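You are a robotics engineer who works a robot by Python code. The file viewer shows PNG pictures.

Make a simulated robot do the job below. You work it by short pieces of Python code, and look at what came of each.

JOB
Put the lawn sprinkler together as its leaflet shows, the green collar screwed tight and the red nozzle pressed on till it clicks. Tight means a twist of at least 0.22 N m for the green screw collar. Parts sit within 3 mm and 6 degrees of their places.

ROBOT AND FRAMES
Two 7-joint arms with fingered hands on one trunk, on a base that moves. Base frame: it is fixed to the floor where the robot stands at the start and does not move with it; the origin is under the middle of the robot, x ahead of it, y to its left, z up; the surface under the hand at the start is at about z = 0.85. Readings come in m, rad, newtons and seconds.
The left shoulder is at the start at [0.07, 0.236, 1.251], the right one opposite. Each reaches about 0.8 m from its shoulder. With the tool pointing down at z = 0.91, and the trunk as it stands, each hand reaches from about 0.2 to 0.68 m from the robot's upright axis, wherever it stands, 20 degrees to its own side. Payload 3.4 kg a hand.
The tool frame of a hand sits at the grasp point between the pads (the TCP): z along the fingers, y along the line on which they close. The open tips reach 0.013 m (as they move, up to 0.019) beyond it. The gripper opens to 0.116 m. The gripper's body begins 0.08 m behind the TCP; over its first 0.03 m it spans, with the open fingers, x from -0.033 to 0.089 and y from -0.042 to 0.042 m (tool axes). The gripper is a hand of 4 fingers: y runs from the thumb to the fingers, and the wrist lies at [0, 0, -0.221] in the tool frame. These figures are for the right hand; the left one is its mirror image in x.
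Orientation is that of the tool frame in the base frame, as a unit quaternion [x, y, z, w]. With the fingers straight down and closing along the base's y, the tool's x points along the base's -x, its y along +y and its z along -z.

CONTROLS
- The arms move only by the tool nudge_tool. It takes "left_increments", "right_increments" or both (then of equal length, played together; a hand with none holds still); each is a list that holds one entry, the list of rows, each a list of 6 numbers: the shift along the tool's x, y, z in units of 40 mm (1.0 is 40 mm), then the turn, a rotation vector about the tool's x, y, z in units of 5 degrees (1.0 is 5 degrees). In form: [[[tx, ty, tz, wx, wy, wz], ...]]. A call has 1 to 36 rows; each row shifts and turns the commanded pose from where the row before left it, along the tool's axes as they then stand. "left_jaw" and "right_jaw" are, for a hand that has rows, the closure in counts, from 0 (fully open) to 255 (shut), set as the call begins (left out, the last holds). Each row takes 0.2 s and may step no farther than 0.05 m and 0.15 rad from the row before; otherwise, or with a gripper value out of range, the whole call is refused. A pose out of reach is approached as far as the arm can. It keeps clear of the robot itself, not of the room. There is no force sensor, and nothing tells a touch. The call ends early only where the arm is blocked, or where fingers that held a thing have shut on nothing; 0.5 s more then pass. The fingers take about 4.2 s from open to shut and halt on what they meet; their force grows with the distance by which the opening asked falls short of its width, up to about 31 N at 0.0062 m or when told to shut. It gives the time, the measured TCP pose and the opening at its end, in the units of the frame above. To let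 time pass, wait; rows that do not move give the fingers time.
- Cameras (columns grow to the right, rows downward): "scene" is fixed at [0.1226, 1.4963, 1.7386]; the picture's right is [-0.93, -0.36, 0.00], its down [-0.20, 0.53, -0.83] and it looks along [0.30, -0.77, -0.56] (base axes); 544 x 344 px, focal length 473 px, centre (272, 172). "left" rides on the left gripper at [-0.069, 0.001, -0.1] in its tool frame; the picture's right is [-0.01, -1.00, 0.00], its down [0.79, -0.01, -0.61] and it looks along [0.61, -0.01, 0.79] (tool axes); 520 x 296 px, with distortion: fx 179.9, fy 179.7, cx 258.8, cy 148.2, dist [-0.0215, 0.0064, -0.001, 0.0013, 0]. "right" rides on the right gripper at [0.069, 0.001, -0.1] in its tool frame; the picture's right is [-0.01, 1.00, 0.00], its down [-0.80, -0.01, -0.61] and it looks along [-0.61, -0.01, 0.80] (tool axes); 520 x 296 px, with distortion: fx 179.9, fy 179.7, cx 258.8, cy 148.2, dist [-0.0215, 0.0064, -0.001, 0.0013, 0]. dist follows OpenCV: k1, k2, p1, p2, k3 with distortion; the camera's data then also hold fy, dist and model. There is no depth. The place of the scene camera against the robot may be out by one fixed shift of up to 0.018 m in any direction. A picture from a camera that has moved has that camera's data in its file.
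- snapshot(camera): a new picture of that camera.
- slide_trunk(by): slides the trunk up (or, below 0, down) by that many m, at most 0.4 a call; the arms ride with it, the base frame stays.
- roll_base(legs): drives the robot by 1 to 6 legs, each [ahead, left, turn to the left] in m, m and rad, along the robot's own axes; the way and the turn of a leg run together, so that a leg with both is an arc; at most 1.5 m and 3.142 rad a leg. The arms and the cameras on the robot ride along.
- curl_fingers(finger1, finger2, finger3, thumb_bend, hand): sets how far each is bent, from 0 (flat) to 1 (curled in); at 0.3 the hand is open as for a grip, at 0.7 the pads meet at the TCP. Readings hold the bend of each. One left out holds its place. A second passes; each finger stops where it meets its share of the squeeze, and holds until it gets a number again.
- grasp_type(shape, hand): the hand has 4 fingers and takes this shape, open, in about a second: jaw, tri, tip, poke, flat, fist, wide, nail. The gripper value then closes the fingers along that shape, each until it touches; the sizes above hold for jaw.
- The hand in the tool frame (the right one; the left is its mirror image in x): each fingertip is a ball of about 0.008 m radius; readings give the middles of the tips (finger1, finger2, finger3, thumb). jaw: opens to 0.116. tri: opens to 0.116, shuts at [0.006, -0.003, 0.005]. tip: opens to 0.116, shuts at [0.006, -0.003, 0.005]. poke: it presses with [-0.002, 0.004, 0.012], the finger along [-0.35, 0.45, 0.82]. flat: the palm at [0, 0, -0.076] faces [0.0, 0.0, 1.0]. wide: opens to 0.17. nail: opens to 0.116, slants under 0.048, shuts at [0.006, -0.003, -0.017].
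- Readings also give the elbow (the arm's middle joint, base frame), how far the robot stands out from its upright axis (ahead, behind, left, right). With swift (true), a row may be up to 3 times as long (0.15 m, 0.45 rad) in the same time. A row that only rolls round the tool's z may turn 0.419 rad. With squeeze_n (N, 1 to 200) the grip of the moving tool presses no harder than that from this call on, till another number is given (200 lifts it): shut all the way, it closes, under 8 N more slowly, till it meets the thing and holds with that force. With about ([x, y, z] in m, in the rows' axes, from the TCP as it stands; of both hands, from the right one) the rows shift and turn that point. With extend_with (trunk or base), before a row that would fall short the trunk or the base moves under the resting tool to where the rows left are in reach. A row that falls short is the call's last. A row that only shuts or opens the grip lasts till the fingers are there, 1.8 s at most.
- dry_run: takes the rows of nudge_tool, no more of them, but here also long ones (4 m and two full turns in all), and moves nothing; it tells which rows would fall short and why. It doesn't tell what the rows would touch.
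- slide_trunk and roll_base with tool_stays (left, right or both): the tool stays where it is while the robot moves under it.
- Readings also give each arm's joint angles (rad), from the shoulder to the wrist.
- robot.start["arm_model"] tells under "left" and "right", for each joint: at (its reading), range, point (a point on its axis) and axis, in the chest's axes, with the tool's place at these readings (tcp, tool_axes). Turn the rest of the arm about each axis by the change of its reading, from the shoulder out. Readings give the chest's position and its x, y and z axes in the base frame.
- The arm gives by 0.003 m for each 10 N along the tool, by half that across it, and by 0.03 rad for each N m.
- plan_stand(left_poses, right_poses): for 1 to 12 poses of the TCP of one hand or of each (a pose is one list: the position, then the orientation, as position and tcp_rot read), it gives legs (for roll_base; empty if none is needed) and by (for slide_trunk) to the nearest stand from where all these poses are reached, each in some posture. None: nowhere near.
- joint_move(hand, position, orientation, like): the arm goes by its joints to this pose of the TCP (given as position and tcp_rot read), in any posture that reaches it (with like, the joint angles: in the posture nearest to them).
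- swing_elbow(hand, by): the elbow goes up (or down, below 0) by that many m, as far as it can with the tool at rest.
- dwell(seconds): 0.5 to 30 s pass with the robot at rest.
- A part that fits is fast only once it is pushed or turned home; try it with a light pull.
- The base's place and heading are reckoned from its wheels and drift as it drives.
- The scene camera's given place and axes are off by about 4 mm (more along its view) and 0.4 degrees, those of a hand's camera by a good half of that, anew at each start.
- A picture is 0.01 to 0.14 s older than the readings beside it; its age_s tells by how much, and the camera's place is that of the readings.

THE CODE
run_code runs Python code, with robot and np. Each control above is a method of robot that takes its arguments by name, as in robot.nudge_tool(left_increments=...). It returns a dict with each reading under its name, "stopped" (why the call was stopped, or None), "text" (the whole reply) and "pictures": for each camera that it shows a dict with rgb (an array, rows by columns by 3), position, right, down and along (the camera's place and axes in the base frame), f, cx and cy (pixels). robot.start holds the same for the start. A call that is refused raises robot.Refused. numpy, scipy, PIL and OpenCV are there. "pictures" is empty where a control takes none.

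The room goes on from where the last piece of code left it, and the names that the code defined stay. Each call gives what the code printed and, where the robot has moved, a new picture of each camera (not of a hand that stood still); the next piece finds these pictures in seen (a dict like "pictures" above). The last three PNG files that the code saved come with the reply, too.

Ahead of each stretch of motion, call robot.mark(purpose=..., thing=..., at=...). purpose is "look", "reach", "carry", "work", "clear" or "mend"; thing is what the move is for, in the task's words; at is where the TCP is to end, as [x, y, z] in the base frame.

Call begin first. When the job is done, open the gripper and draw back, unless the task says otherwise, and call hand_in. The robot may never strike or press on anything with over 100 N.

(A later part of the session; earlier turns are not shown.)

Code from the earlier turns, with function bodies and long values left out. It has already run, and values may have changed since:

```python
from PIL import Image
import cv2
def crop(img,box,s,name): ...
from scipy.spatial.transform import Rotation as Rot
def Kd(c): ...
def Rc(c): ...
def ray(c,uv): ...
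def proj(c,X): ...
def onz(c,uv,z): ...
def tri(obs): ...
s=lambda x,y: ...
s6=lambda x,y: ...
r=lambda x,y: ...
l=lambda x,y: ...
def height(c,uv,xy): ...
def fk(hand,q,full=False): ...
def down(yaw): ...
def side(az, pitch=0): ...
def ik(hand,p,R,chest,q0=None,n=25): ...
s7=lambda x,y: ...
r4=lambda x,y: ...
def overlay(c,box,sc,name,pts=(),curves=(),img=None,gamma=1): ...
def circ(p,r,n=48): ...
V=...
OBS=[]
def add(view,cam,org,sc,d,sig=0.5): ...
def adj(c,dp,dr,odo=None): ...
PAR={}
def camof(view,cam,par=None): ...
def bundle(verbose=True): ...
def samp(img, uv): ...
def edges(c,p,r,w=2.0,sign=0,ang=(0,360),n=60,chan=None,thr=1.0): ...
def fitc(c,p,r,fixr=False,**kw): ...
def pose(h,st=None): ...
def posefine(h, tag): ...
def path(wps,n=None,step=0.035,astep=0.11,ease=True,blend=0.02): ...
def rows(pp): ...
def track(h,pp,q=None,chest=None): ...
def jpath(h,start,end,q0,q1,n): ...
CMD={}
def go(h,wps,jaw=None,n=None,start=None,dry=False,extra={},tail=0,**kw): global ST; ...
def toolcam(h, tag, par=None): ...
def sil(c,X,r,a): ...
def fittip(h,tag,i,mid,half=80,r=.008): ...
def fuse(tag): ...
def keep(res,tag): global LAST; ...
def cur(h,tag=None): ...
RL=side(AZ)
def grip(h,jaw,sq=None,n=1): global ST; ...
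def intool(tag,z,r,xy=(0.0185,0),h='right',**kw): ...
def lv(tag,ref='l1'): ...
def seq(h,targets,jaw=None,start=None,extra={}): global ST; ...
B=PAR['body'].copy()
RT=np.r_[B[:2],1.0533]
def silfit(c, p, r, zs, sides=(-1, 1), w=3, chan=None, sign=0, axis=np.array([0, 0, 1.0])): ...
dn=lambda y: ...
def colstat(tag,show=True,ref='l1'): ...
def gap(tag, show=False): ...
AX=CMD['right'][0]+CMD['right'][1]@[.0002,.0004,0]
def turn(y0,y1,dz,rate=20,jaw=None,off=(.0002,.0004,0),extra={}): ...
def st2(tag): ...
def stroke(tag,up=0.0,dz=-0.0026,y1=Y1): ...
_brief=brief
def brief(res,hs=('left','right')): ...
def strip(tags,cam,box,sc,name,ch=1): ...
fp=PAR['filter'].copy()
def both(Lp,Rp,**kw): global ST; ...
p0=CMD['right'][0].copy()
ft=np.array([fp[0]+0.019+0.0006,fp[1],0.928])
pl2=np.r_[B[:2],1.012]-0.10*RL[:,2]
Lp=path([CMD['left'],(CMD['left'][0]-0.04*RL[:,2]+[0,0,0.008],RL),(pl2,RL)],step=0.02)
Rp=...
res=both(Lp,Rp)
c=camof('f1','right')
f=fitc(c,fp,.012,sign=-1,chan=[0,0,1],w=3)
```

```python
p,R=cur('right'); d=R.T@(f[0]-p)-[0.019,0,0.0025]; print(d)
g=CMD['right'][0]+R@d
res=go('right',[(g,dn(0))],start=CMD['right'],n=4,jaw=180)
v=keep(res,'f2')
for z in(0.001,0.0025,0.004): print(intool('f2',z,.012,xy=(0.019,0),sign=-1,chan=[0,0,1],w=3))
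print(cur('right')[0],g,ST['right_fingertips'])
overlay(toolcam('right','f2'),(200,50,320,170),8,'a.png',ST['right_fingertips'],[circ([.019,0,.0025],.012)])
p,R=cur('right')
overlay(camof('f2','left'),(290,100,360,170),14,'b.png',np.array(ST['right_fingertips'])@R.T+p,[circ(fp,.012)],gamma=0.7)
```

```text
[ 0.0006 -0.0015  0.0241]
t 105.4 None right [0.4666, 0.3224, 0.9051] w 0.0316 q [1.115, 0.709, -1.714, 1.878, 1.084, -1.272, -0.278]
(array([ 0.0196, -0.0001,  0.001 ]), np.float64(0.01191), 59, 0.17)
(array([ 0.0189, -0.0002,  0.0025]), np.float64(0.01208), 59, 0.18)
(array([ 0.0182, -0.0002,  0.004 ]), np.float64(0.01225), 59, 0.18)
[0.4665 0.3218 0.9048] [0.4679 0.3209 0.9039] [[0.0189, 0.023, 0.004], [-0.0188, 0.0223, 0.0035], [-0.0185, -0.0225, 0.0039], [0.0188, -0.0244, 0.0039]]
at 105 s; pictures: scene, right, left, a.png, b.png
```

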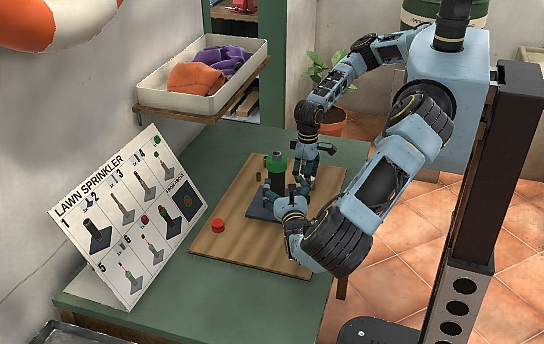

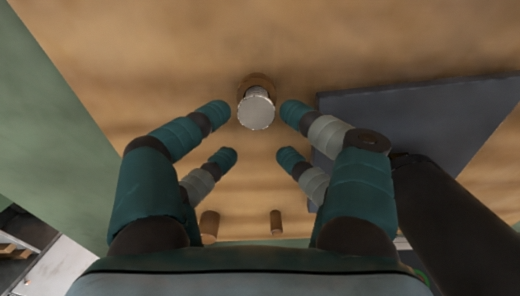

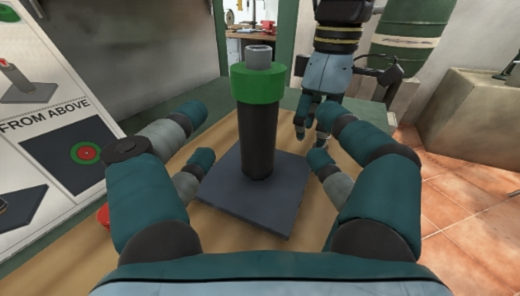

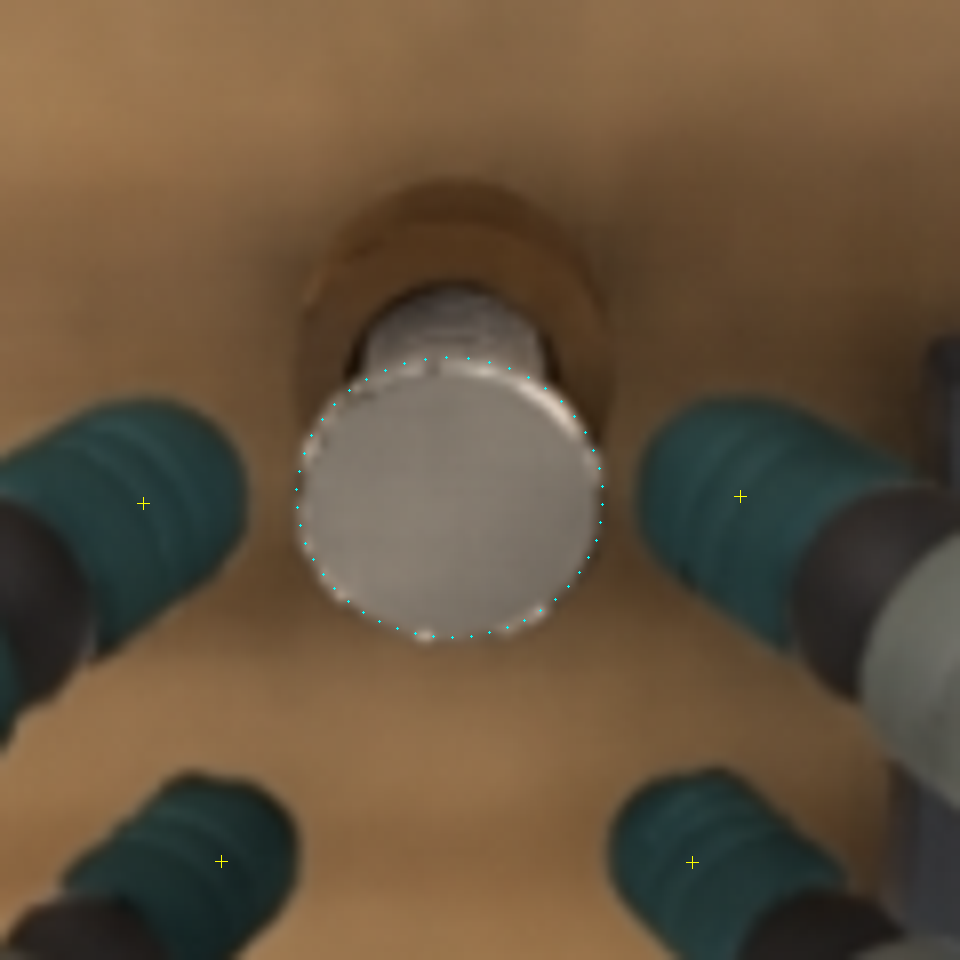

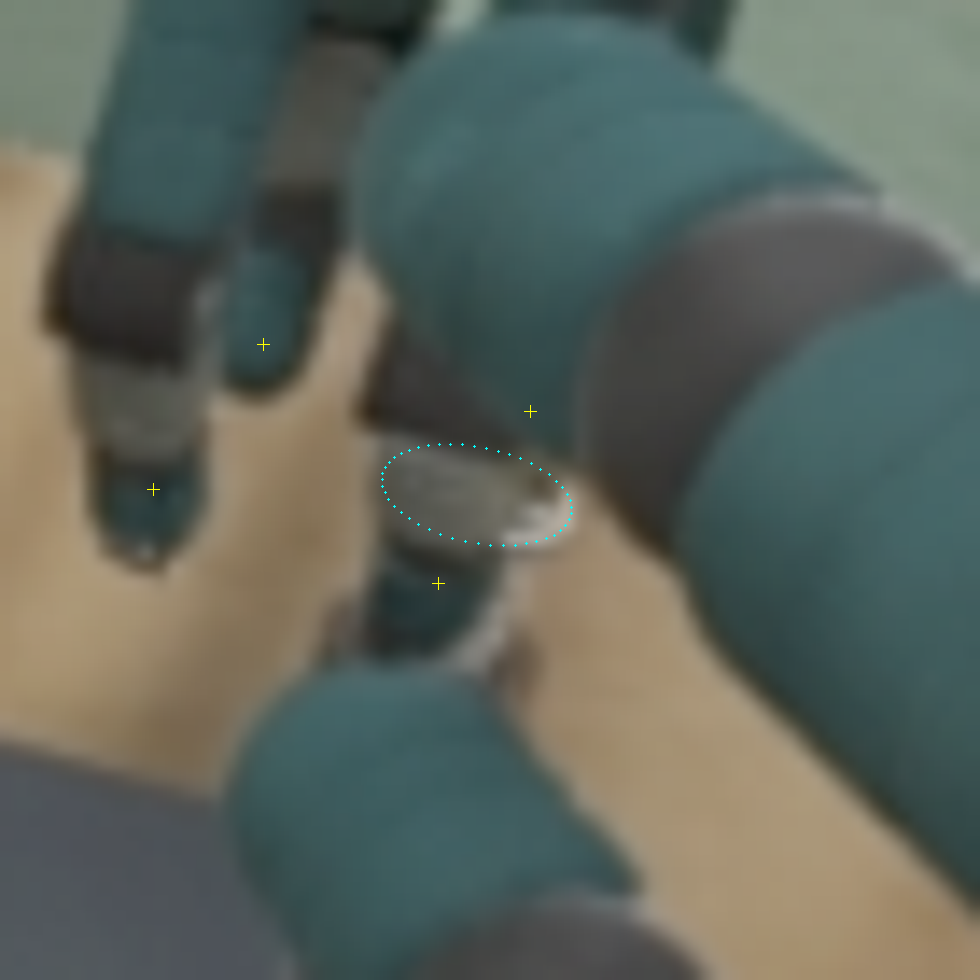

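```python
res=grip('right',255,6)
v=keep(res,'f3'); print(ST['right_fingertips'])
print(intool('f3',.0025,.012,xy=(0.019,0),sign=-1,chan=[0,0,1],w=3))
overlay(toolcam('right','f3'),(200,50,320,170),8,'a.png',ST['right_fingertips'],[circ([.019,0,.0025],.012)])
```

```text
t 107.5 None right [0.4669, 0.3223, 0.9051] w 0.0142 q [1.115, 0.709, -1.714, 1.878, 1.084, -1.272, -0.278]
[[0.0185, 0.0165, 0.004], [-0.0188, 0.0059, 0.0031], [-0.0188, -0.0072, 0.0028], [0.0185, -0.0182, 0.0045]]
(array([ 0.0187, -0.0004,  0.0025]), np.float64(0.0119), 57, 0.22)
at 108 s; pictures: scene, right, a.png
```

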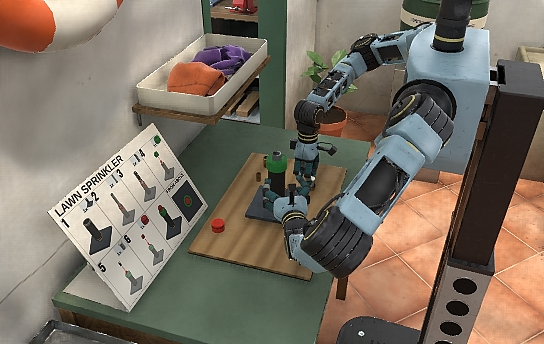

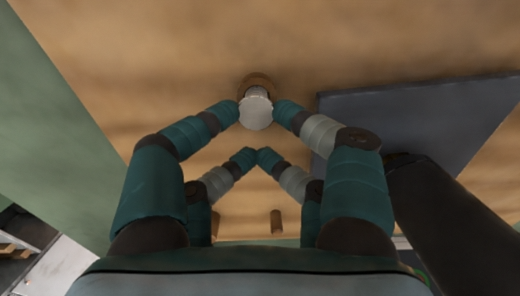

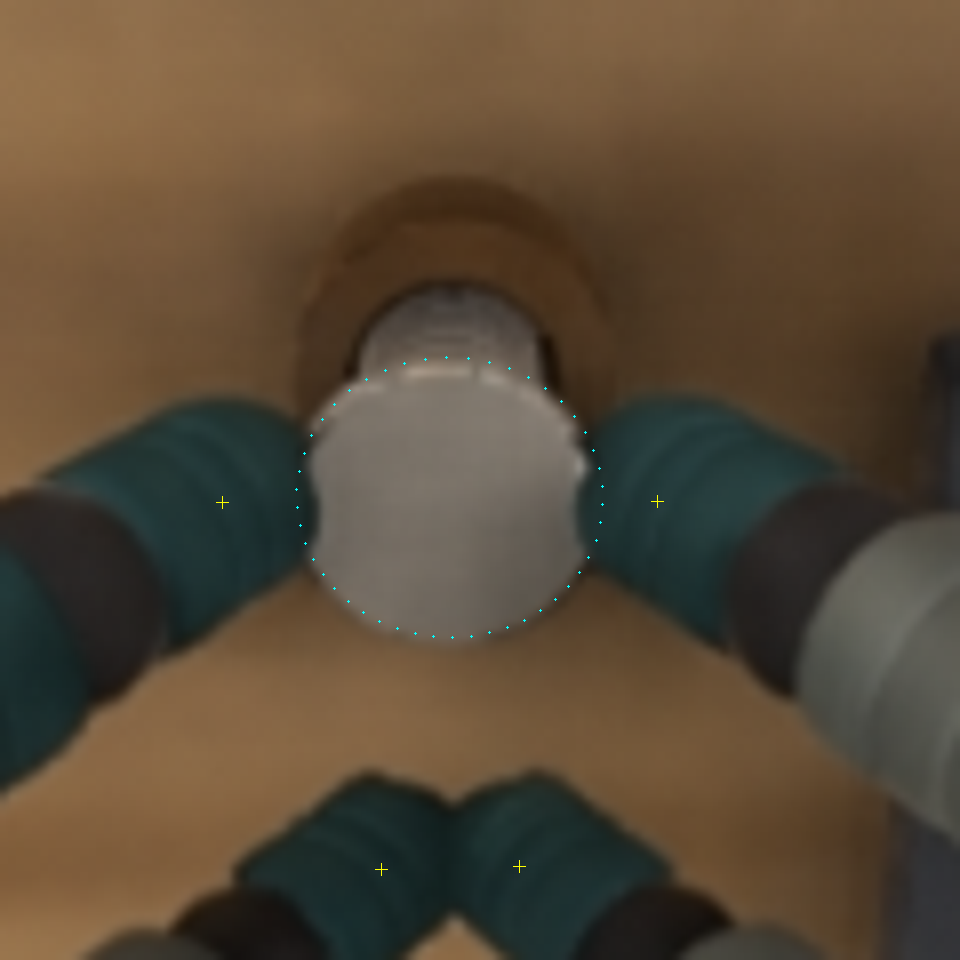

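```python
t=np.array([AX[0]+0.0187,AX[1]+0.0002,1.100])
robot.mark(purpose='carry',thing='filter',at=[float(t[0]),float(t[1]),1.062])
res=seq('right',[(CMD['right'][0]+[0,0,d],dn(0)) for d in(.004,.010)])
v=keep(res,'f4'); f=intool('f4',.0025,.012,xy=(0.019,0),sign=-1,chan=[0,0,1],w=3); print(f)
if abs(f[0][0]-0.0187)<0.0006 and abs(f[1]-.0119)<.0003:
    p0=CMD['right'][0]
    wp=[(p0+[0,0,0.05],dn(0)),(np.r_[0.5*p0[:2]+0.5*t[:2],1.113],dn(0)),(np.r_[0.1*p0[:2]+0.9*t[:2],1.11],dn(0)),(t,dn(0))]
    res=go('right',wp,start=CMD['right'],step=0.024,blend=0.015)
    v=keep(res,'f5'); print(intool('f5',.0025,.012,xy=(0.019,0),sign=-1,chan=[0,0,1],w=3),cur('right')[0])
    overlay(toolcam('right','f5'),(215,55,300,140),12,'a.png',[],[],gamma=0.8)
    overlay(camof('f5','left'),(220,0,300,70),14,'b.png',[],[circ(RT,.013),circ(RT+[0,0,.005],.008)],gamma=0.8)
```

```text
t 108.4 None right [0.4679, 0.3213, 0.9139] w 0.0141 q [1.129, 0.719, -1.703, 1.901, 1.096, -1.292, -0.276]
(array([ 0.0187, -0.0003,  0.0025]), np.float64(0.01174), 57, 0.4)
t 111.6 None right [0.5339, 0.4519, 1.0998] w 0.0141 q [1.45, 0.271, -1.456, 1.578, 1.45, -1.653, -0.253]
(array([0.0181, 0.0005, 0.0025]), np.float64(0.0121), 56, 0.67) [0.5329 0.4519 1.0999]
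at 112 s; pictures: scene, right, left, a.png, b.png
```

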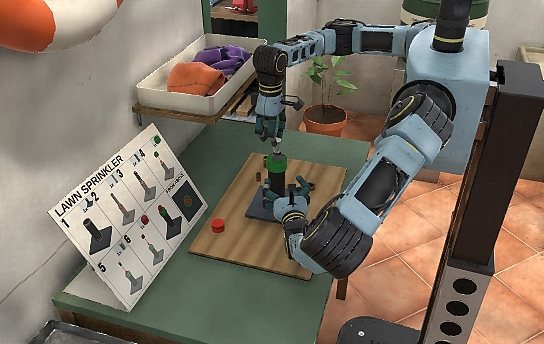

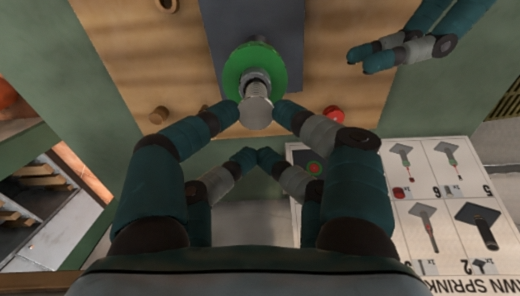

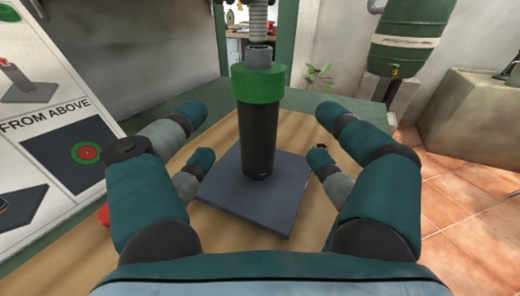

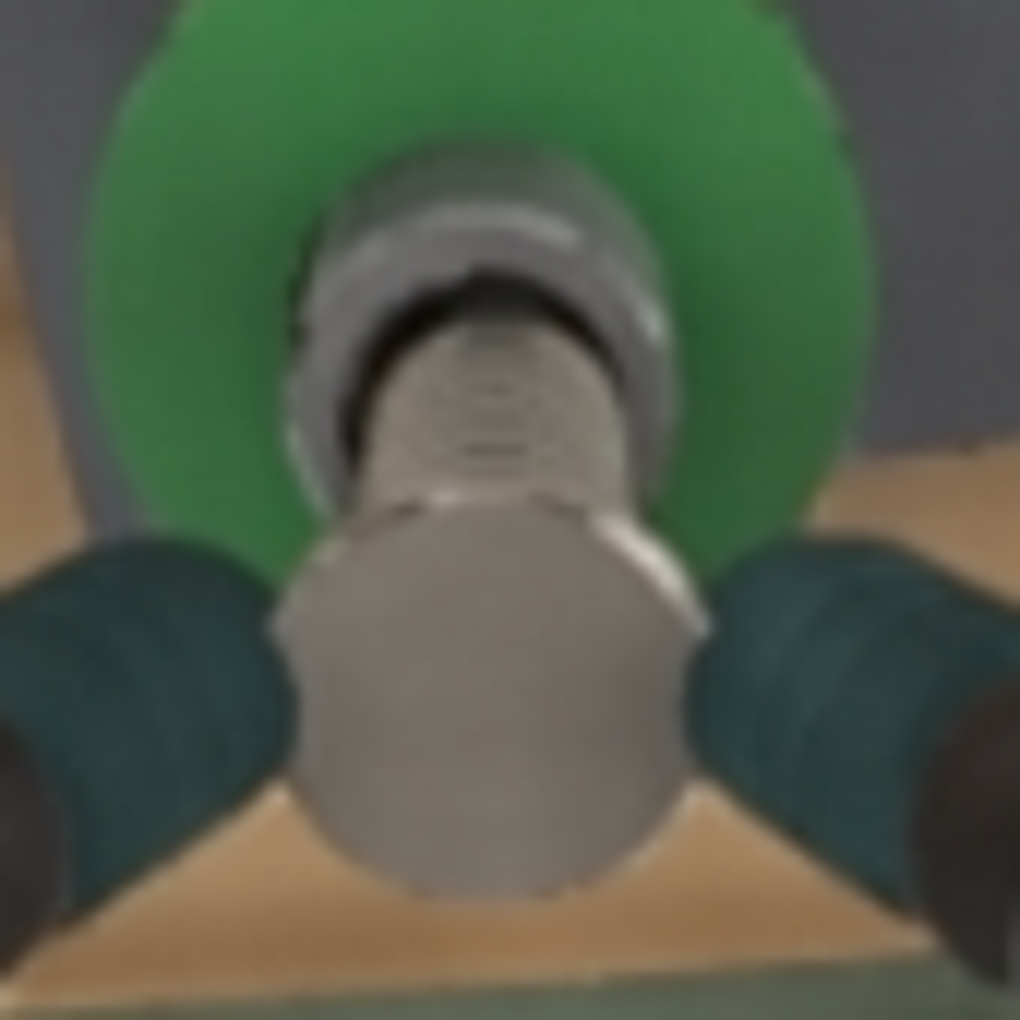

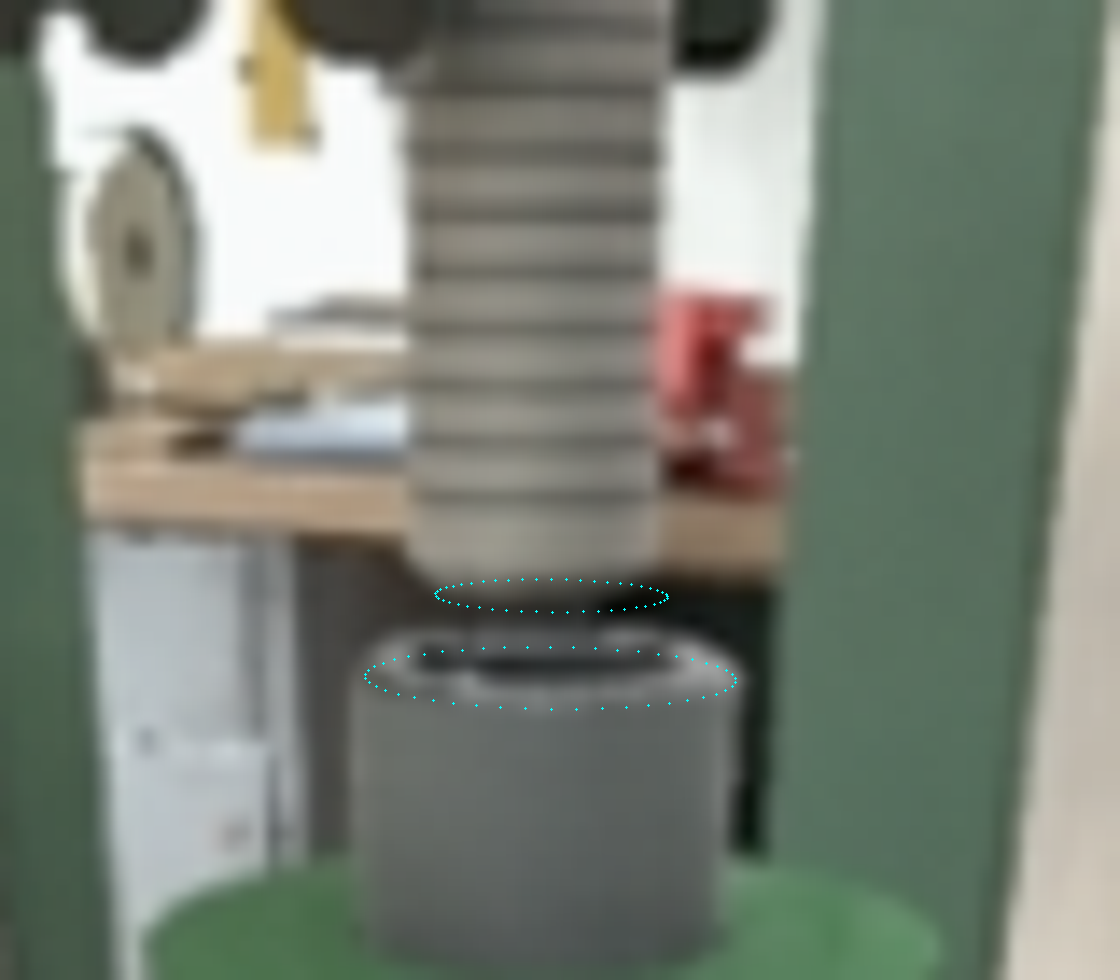

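```python
t=CMD['right'][0]+[-.0007,-.0009,0]
res=seq('right',[((t[0],t[1],z),dn(0)) for z in(1.098,1.094,1.089,1.082,1.074,1.068,1.0652)])
v=keep(res,'f6')
overlay(toolcam('right','f6'),(215,55,300,150),9,'a.png',[],[circ([.0187,-.0003,.0025],.012)],gamma=0.8)
overlay(camof('f6','left'),(220,0,300,70),12,'b.png',gamma=0.8)
```

```text
t 113.4 None right [0.5324, 0.4515, 1.0661] w 0.0141 q [1.408, 0.278, -1.511, 1.578, 1.408, -1.583, -0.255]
at 113 s; pictures: scene, right, left, a.png, b.png
```

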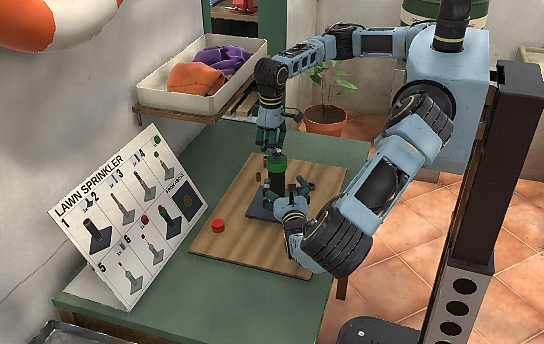

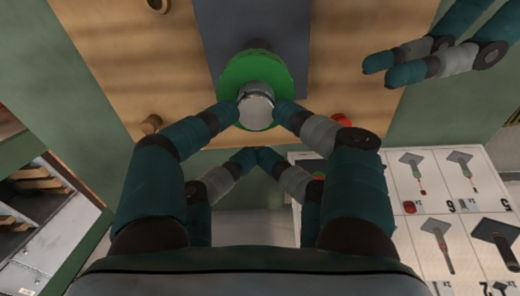

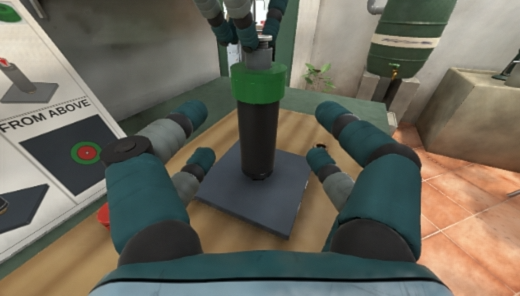

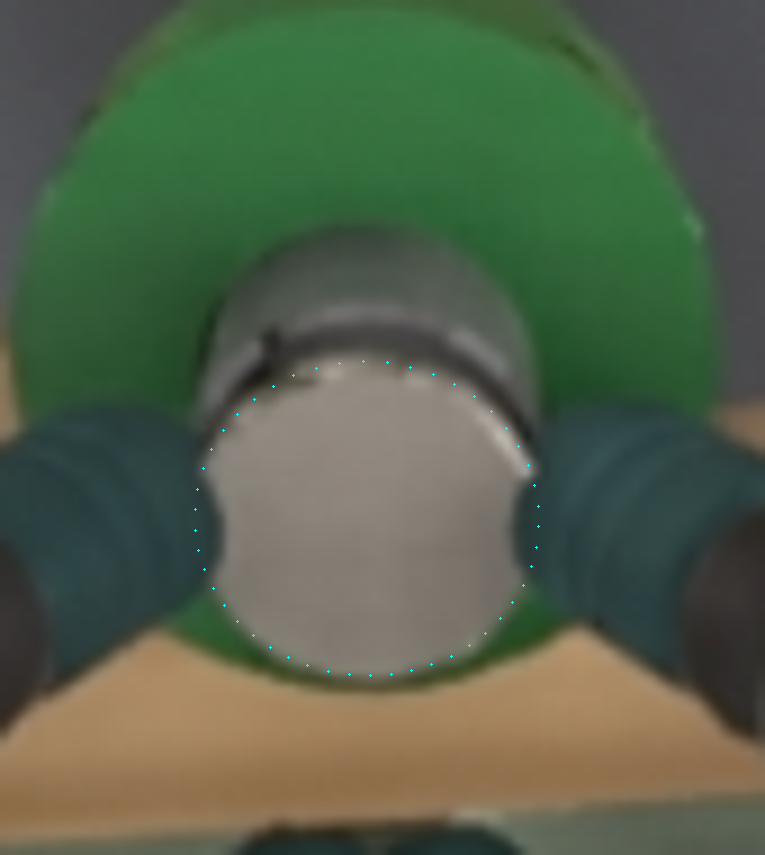

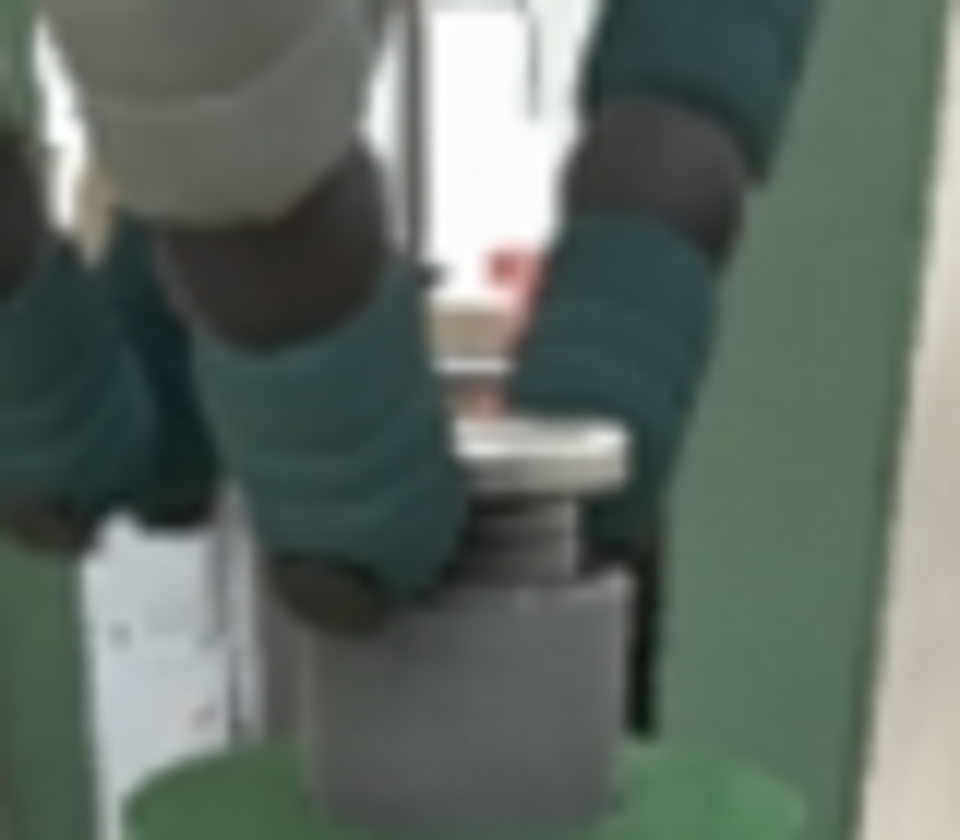

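```python
p0=CMD['right'][0].copy()
robot.mark(purpose='clear',thing='filter',at=[0.436,0.311,1.12])
res=grip('right',170)
res=go('right',[(np.r_[p0[:2],1.10],dn(0)),((0.436,0.311,1.12),down(60))],start=CMD['right'],jaw=0,blend=0.015,astep=0.13)
v=keep(res,'f7')
overlay(camof('f7','left'),(215,15,305,115),10,'b.png',[],[circ(RT+[0,0,.004],.012)],gamma=0.8)
npos=PAR['nozzle'].copy(); YL=-30; nt=np.r_[npos[:2],0.925]
go('left',[(nt,down(YL)),(np.r_[npos[:2],0.88],down(YL))],start=CMD['left'],dry=True,astep=0.13)
q0=np.array(ST['left_joint angles']); ch=np.array(ST['chest position']); C=np.array(ST['chest axes']).T
for guess in ([1.1,0.5,-1.5,1.1,-1.9,1.3,-1.3],[0.8,0.6,-1.0,1.1,-2.2,1.5,-1.3]):
    q1,e=track('left',[(nt,down(YL))]*2,q=guess)[-1]; print(q1,e)
    for t in np.linspace(0,1,7):
        T,A=fk('left',q0+(q1-q0)*t); print('    ',(C@T+ch).round(3),(C@A)[:,2].round(2),'cam',(C@(T+A@[-.1,0,-.11])+ch).round(3))
    print(track('left',path([(nt,down(YL)),(np.r_[B[:2],1.08],down(YL))]),q=q1)[-1])
print(tri([(camof('start','scene'),(40+45/6,115+585/6)),(camof('stand','right'),(457,243))]))
```

```text
t 114.6 None right [0.5323, 0.4516, 1.0662] w 0.0392 q [1.408, 0.278, -1.511, 1.578, 1.408, -1.583, -0.253]
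t 117.4 None right [0.4338, 0.3119, 1.1196] w 0.1152 q [1.45, 0.88, -1.412, 2.281, 1.548, -1.669, -1.206]
16 every row is in reach
left fingertips at the last pose, as now bent (base frame): [[0.671, 0.626, 0.875], [0.639, 0.645, 0.876], [0.596, 0.572, 0.875], [0.63, 0.553, 0.876]]
[ 1.1577  0.3957 -1.4798  1.0649 -1.8725  1.3262 -1.4185] [0.3891 0.7608 1.2283]
     [0.462 0.534 1.013] [ 0.5  -0.87 -0.  ] cam [0.407 0.629 1.113]
     [0.522 0.533 0.953] [ 0.52 -0.81 -0.28] cam [0.479 0.597 1.08 ]
     [0.576 0.544 0.909] [ 0.52 -0.67 -0.53] cam [0.55  0.575 1.052]
     [0.618 0.562 0.885] [ 0.47 -0.5  -0.73] cam [0.614 0.562 1.034]
     [0.642 0.581 0.88 ] [ 0.37 -0.31 -0.88] cam [0.666 0.556 1.025]
     [0.647 0.594 0.894] [ 0.21 -0.14 -0.97] cam [0.703 0.553 1.025]
     [0.634 0.599 0.925] [-0.  0. -1.] cam [0.721 0.549 1.035]
(array([ 1.3351,  0.2953, -1.4013,  1.6511, -1.7881,  1.6843, -0.7833]), array([0.4107, 0.7344, 1.2733]))
[ 0.9417  0.3334 -1.064   1.065  -2.2086  1.4968 -1.5061] [0.3708 0.7473 1.186 ]
     [0.462 0.534 1.013] [ 0.5  -0.87 -0.  ] cam [0.407 0.629 1.113]
     [0.529 0.527 0.96 ] [ 0.52 -0.81 -0.27] cam [0.48  0.589 1.086]
     [0.594 0.537 0.925] [ 0.55 -0.66 -0.51] cam [0.554 0.562 1.066]
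     [0.644 0.558 0.907] [ 0.54 -0.47 -0.7 ] cam [0.623 0.55  1.054]
     [0.669 0.58  0.901] [ 0.45 -0.27 -0.85] cam [0.678 0.548 1.046]
     [0.665 0.595 0.907] [ 0.27 -0.11 -0.96] cam [0.712 0.55  1.04 ]
     [0.634 0.599 0.925] [-0.  0. -1.] cam [0.721 0.549 1.035]
(array([ 1.0076,  0.1776, -1.0377,  1.6511, -2.1384,  1.9697, -0.9049]), array([0.3866, 0.7057, 1.1978]))
(array([0.8509, 0.9353, 1.1131]), [array([0. , 0.1]), array([0. , 0.1])])
at 117 s; pictures: scene, right, left, b.png
```

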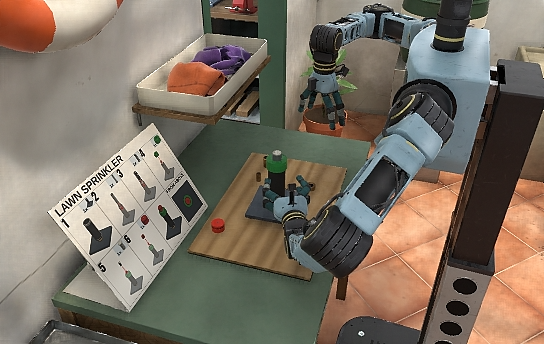

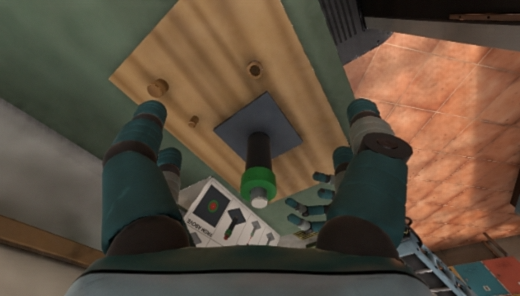

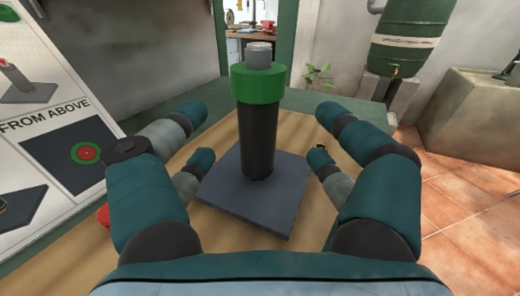

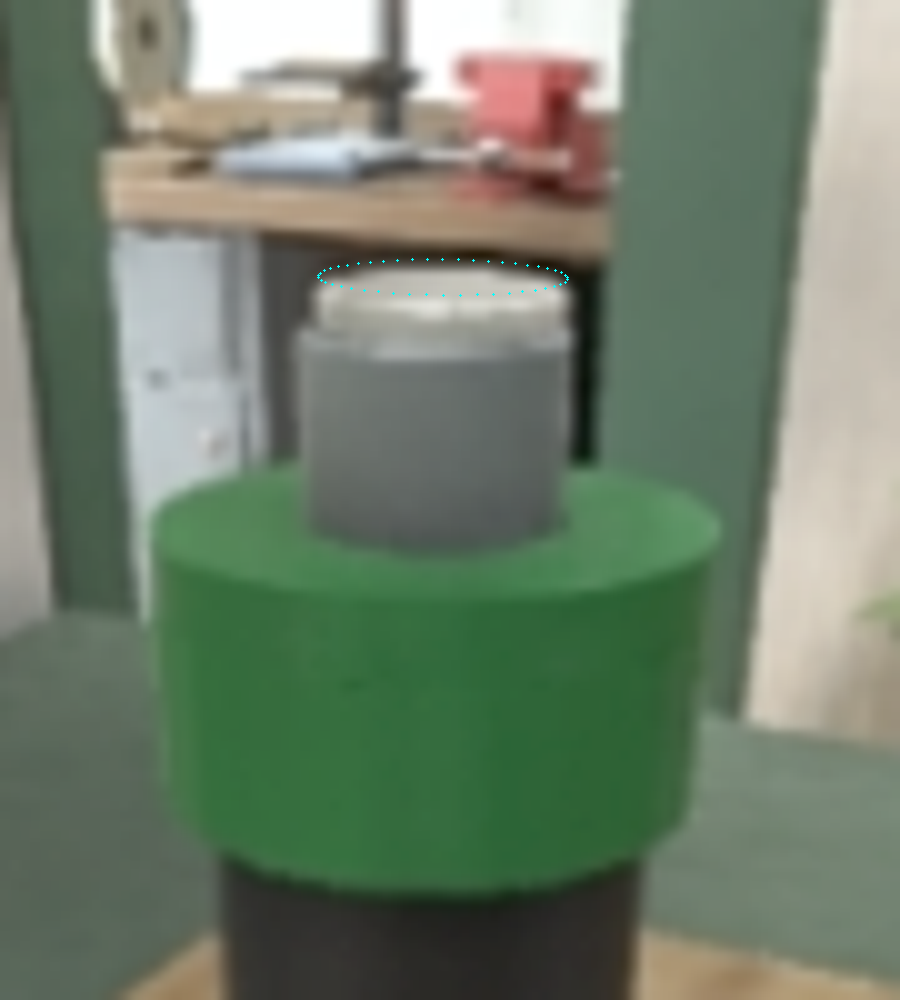

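```python
RN=down(YL)
pp=path([CMD['left'],(nt,RN)],astep=0.12); p2=[pp[-1],(np.r_[npos[:2],0.88],RN),(np.array([0.60,0.59,0.96]),RN),(np.array([0.54,0.52,1.10]),RN),(np.r_[B[:2],1.09],RN),(np.r_[B[:2],1.04],RN),(np.array([0.46,0.6,1.15]),RN)]
t=robot.dry_run(left_increments=[rows(pp)+rows(p2)])['text']; print(t)
if 'fall short' not in t:
    robot.mark(purpose='reach',thing='red nozzle',at=[float(npos[0]),float(npos[1]),0.884])
    res=go('left',[(nt,RN)],start=CMD['left'],astep=0.12,jaw=160)
    _brief(res,('left',))
    v=keep(res,'n1'); c=camof('n1','left')
    overlay(c,(205,55,325,175),9,'a.png',[npos],[circ(npos,.018),circ(np.r_[npos[:2],.8625],.018)])
```

```text
every row is in reach
left fingertips at the last pose, as now bent (base frame): [[0.497, 0.627, 1.145], [0.464, 0.646, 1.146], [0.422, 0.572, 1.145], [0.455, 0.554, 1.146]]
t 122.0 None left [0.6337, 0.6004, 0.9266] w 0.0435 q [0.96, 0.363, -1.112, 1.107, -2.169, 1.491, -1.475]
t 122.0 stopped None chest [0.0842, 0.4422, 1.3296]
left [0.6337 0.6004 0.9266] z [-0.0005 -0.0019 -1.    ] y [ 0.5019  0.8649 -0.0019] w 0.0435 bend [0.55, 0.55, 0.55, 0.55] 
  q [0.96, 0.363, -1.112, 1.107, -2.169, 1.491, -1.475] elbow [0.3708, 0.7541, 1.1888] 
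  tips [[-0.0186, 0.0295, 0.0046], [0.0192, 0.0288, 0.0056], [0.0189, -0.0298, 0.004], [-0.0191, -0.0301, 0.0047]]
at 122 s; pictures: scene, left, a.png
```

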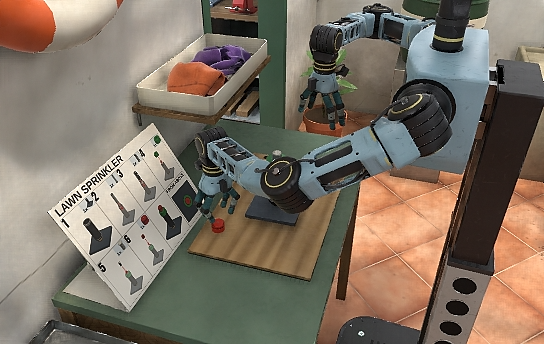

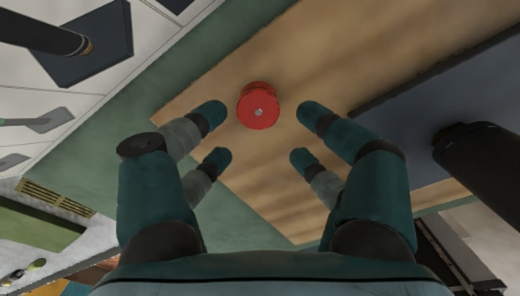

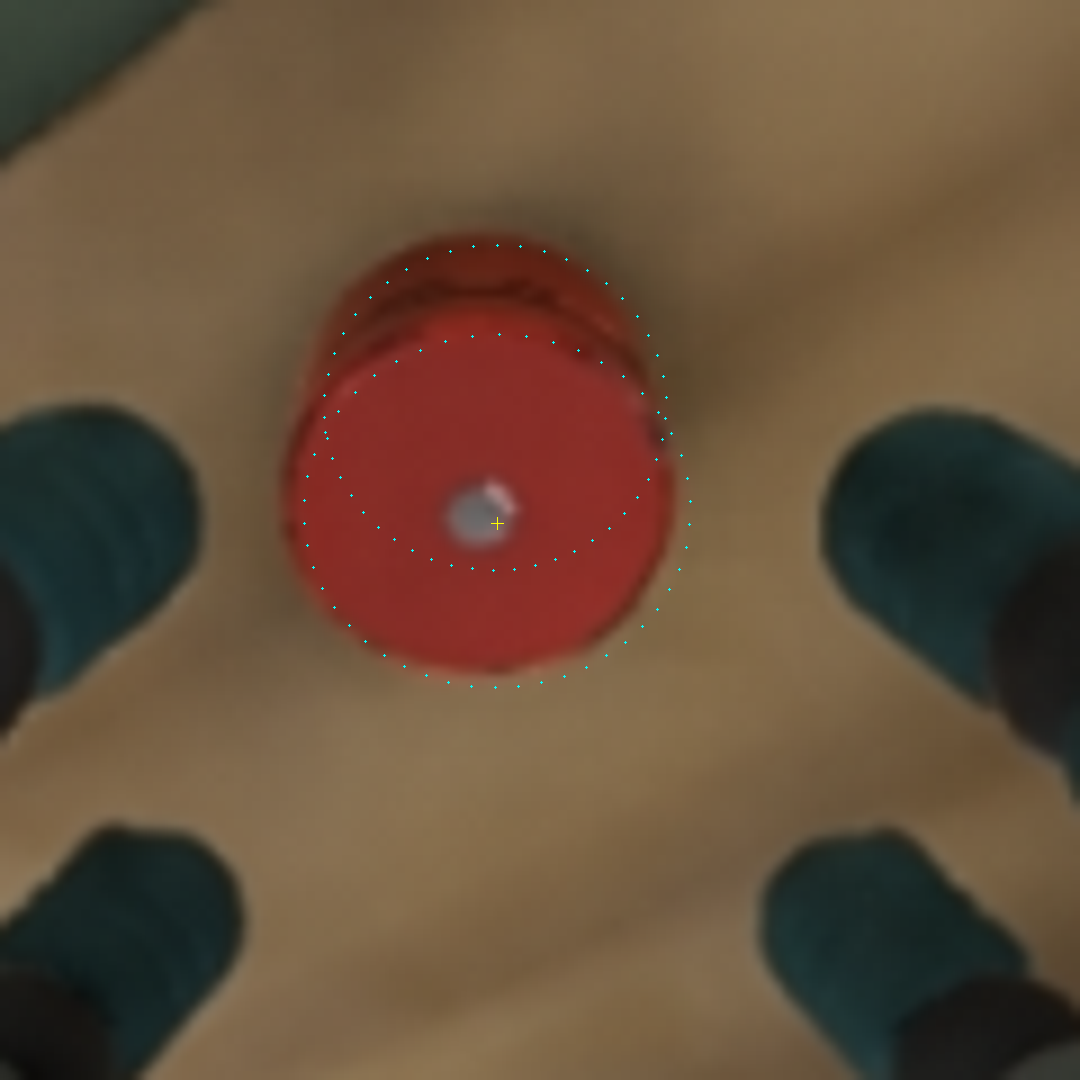

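```python
add('n1','left',(205,55),9,dict(nozzle=(481,517)),0.4)
overlay(camof('n1','left'),(130,80,380,150),5,'c.png',[PAR['b3'],PAR['pl4']])
overlay(camof('r2','right'),(428,50,498,105),14,'a.png',[npos],[circ(np.r_[npos[:2],z],.018) for z in(.8625,.8755,.885)],gamma=0.8)
c=camof('n1','left'); f=fitc(c,np.r_[npos[:2]+[.002,.001],.8845],.018,fixr=True,sign=-1,chan=[1,-1,0],ang=(60,240),w=3); print(f,onz(c,(205+481/9,55+517/9),npos[2]),cur('left')[0],CMD['left'][0])
```

```text
(array([0.6352, 0.6009, 0.8845]), 0.018, 60, 0.18) [0.6357 0.6001 0.8871] [0.6333 0.5998 0.9263] [0.6343 0.5992 0.925 ]
at 122 s; pictures: c.png, a.png
```

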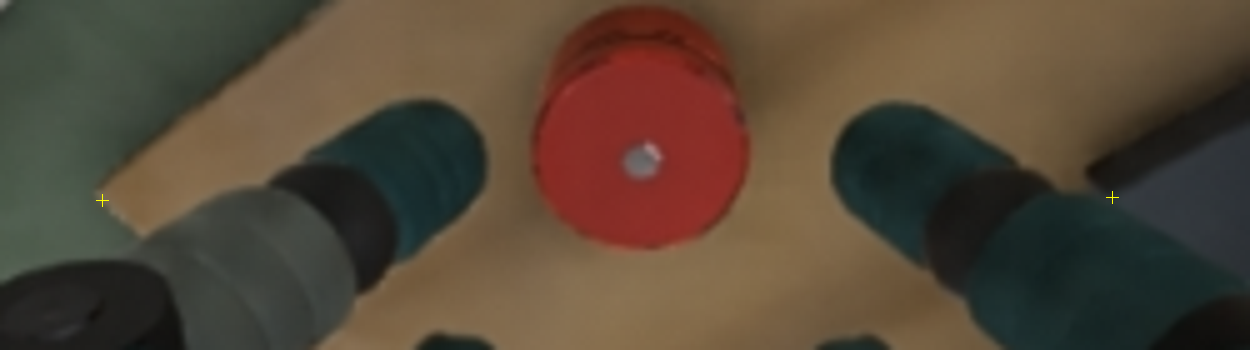

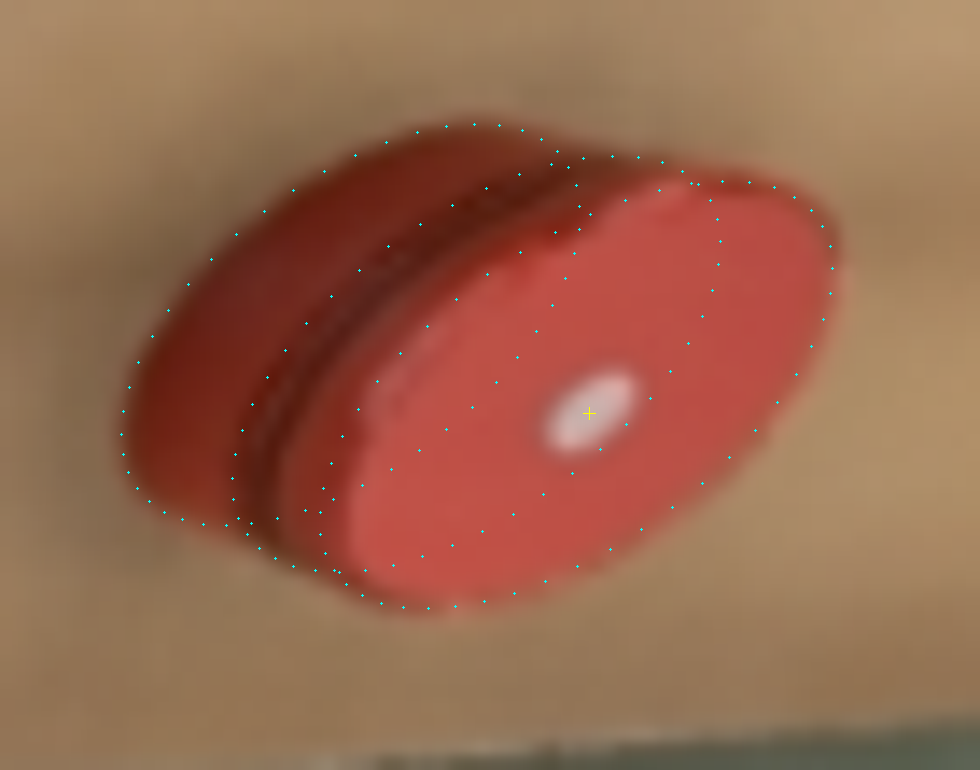

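```python
g=np.r_[CMD['left'][0][:2]+[.002,.0008],0.8802]
res=go('left',[(g,RN)],start=CMD['left'],n=5)
res=grip('left',255,18)
v=keep(res,'n2'); print(ST['left_fingertips'],cur('left'))
def noz(tag):
    tc=toolcam('left',tag); return fitc(tc,[0,0,-.006],.003,fixr=True,sign=-1,chan=[0,1,0],w=3)[0],fitc(tc,[0,0,-.0035],.018,sign=-1,chan=[1,-1,0],ang=(-110,110),w=3)
print(noz('n2'))
overlay(toolcam('left','n2'),(205,70,325,190),8,'a.png',[],[circ([0,0,-.0035],.018),circ([0,0,.0185],.018)])
```

```text
t 123.3 None left [0.6348, 0.5995, 0.8784] w 0.0435 q [0.932, 0.288, -1.143, 0.927, -2.185, 1.37, -1.541]
t 125.2 None left [0.6349, 0.5992, 0.8785] w 0.0162 q [0.932, 0.288, -1.143, 0.93, -2.185, 1.368, -1.539]
[[-0.0194, 0.0131, 0.0039], [0.0185, 0.0121, 0.0032], [0.0187, -0.0136, 0.0042], [-0.02, -0.013, 0.0021]] (array([0.6349, 0.5994, 0.8788]), array([[-0.8649,  0.5019, -0.0006],
       [ 0.5019,  0.8649, -0.001 ],
       [ 0.    , -0.0012, -1.    ]]))
(array([ 0.0022, -0.0007, -0.006 ]), (array([ 0.0028, -0.0008, -0.0035]), np.float64(0.01906), 60, 0.16))
at 125 s; pictures: scene, left, a.png
```

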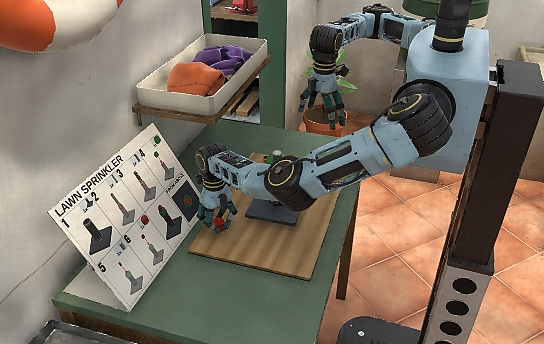

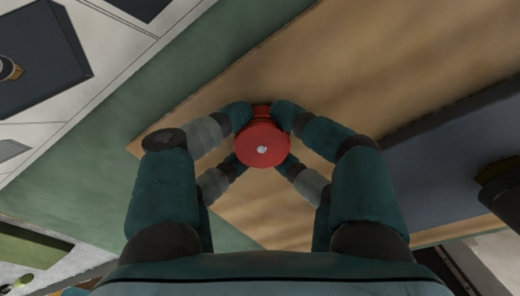

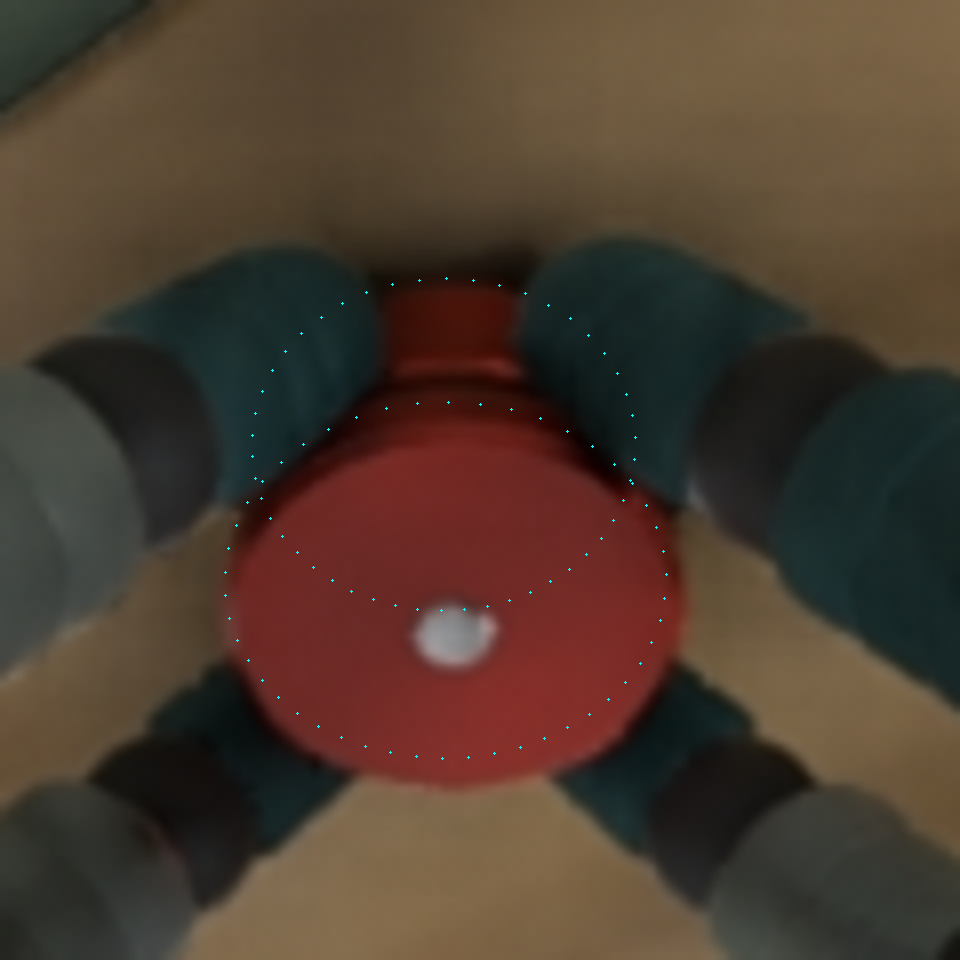

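```python
p0=CMD['left'][0]; t=np.array([0.5163,0.4508,1.079])
robot.mark(purpose='carry',thing='red nozzle',at=[0.516,0.45,1.058])
wp=[(p0+[0,0,0.03],RN),((0.56,0.53,1.098),RN),(np.r_[t[:2]+[.004,.008],1.095],RN),(t,RN)]
for p,R in path([CMD['left']]+[(np.array(a,float),b) for a,b in wp],step=0.026,blend=0.015): print(round(np.linalg.norm(p[:2]-t[:2]),3),round(p[2],3),(p+R@[-.1,0,-.11]).round(3),end=' | ')
res=go('left',wp,start=CMD['left'],step=0.026,blend=0.015)
v=keep(res,'n3'); _brief(res,('left',)); print(noz('n3'),cur('left')[0])
p,R=cur('left')
overlay(toolcam('left','n3'),(205,50,325,190),9,'a.png',[],[circ([0,-.0007,-.0075],.018),circ([0,-.0007,p[2]-1.0355],.0297),circ([0,-.0007,p[2]-1.0355],.013),circ([0,-.0007,.0155],.018)],gamma=0.7)
overlay(camof('n3','right'),(225,160,295,245),14,'b.png',[],[circ(RT+[0,0,.003],.012),circ(np.r_[RT[:2],1.0355],.0297),circ(np.r_[RT[:2],p[2]+.0075],.018)],gamma=0.7)
```

```text
0.191 0.88 [0.723 0.55  0.99 ] | 0.191 0.89 [0.723 0.55  1.   ] | 0.189 0.911 [0.721 0.548 1.021] | 0.178 0.934 [0.713 0.541 1.044] | 0.166 0.957 [0.704 0.533 1.067] | 0.154 0.979 [0.695 0.524 1.089] | 0.142 1.001 [0.686 0.516 1.111] | 0.13 1.024 [0.677 0.508 1.134] | 0.118 1.046 [0.668 0.499 1.156] | 0.106 1.068 [0.659 0.491 1.178] | 0.094 1.09 [0.65  0.482 1.2  ] | 0.073 1.097 [0.638 0.465 1.207] | 0.048 1.096 [0.626 0.443 1.206] | 0.023 1.095 [0.614 0.421 1.205] | 0.005 1.088 [0.605 0.405 1.198] | 0.0 1.079 [0.603 0.401 1.189] | t 128.8 None left [0.5155, 0.4496, 1.0782] w 0.0155 q [1.286, 0.286, -1.349, 1.662, -1.834, 1.728, -0.787]
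t 128.8 stopped None chest [0.0841, 0.4418, 1.3298]
left [0.5155 0.4496 1.0782] z [ 0.  0. -1.] y [0.5003 0.8659 0.    ] w 0.0155 bend [0.67, 0.67, 0.66, 0.65] 
  q [1.286, 0.286, -1.349, 1.662, -1.834, 1.728, -0.787] elbow [0.4119, 0.7347, 1.2616] 
  tips [[-0.0194, 0.0131, 0.0039], [0.0185, 0.0121, 0.0032], [0.0187, -0.0136, 0.0042], [-0.0191, -0.0131, 0.0031]]
(array([ 0.0022, -0.0007, -0.006 ]), (array([ 0.0026, -0.0005, -0.0035]), np.float64(0.01903), 60, 0.14)) [0.5163 0.4502 1.0788]
at 129 s; pictures: scene, left, a.png, b.png
```

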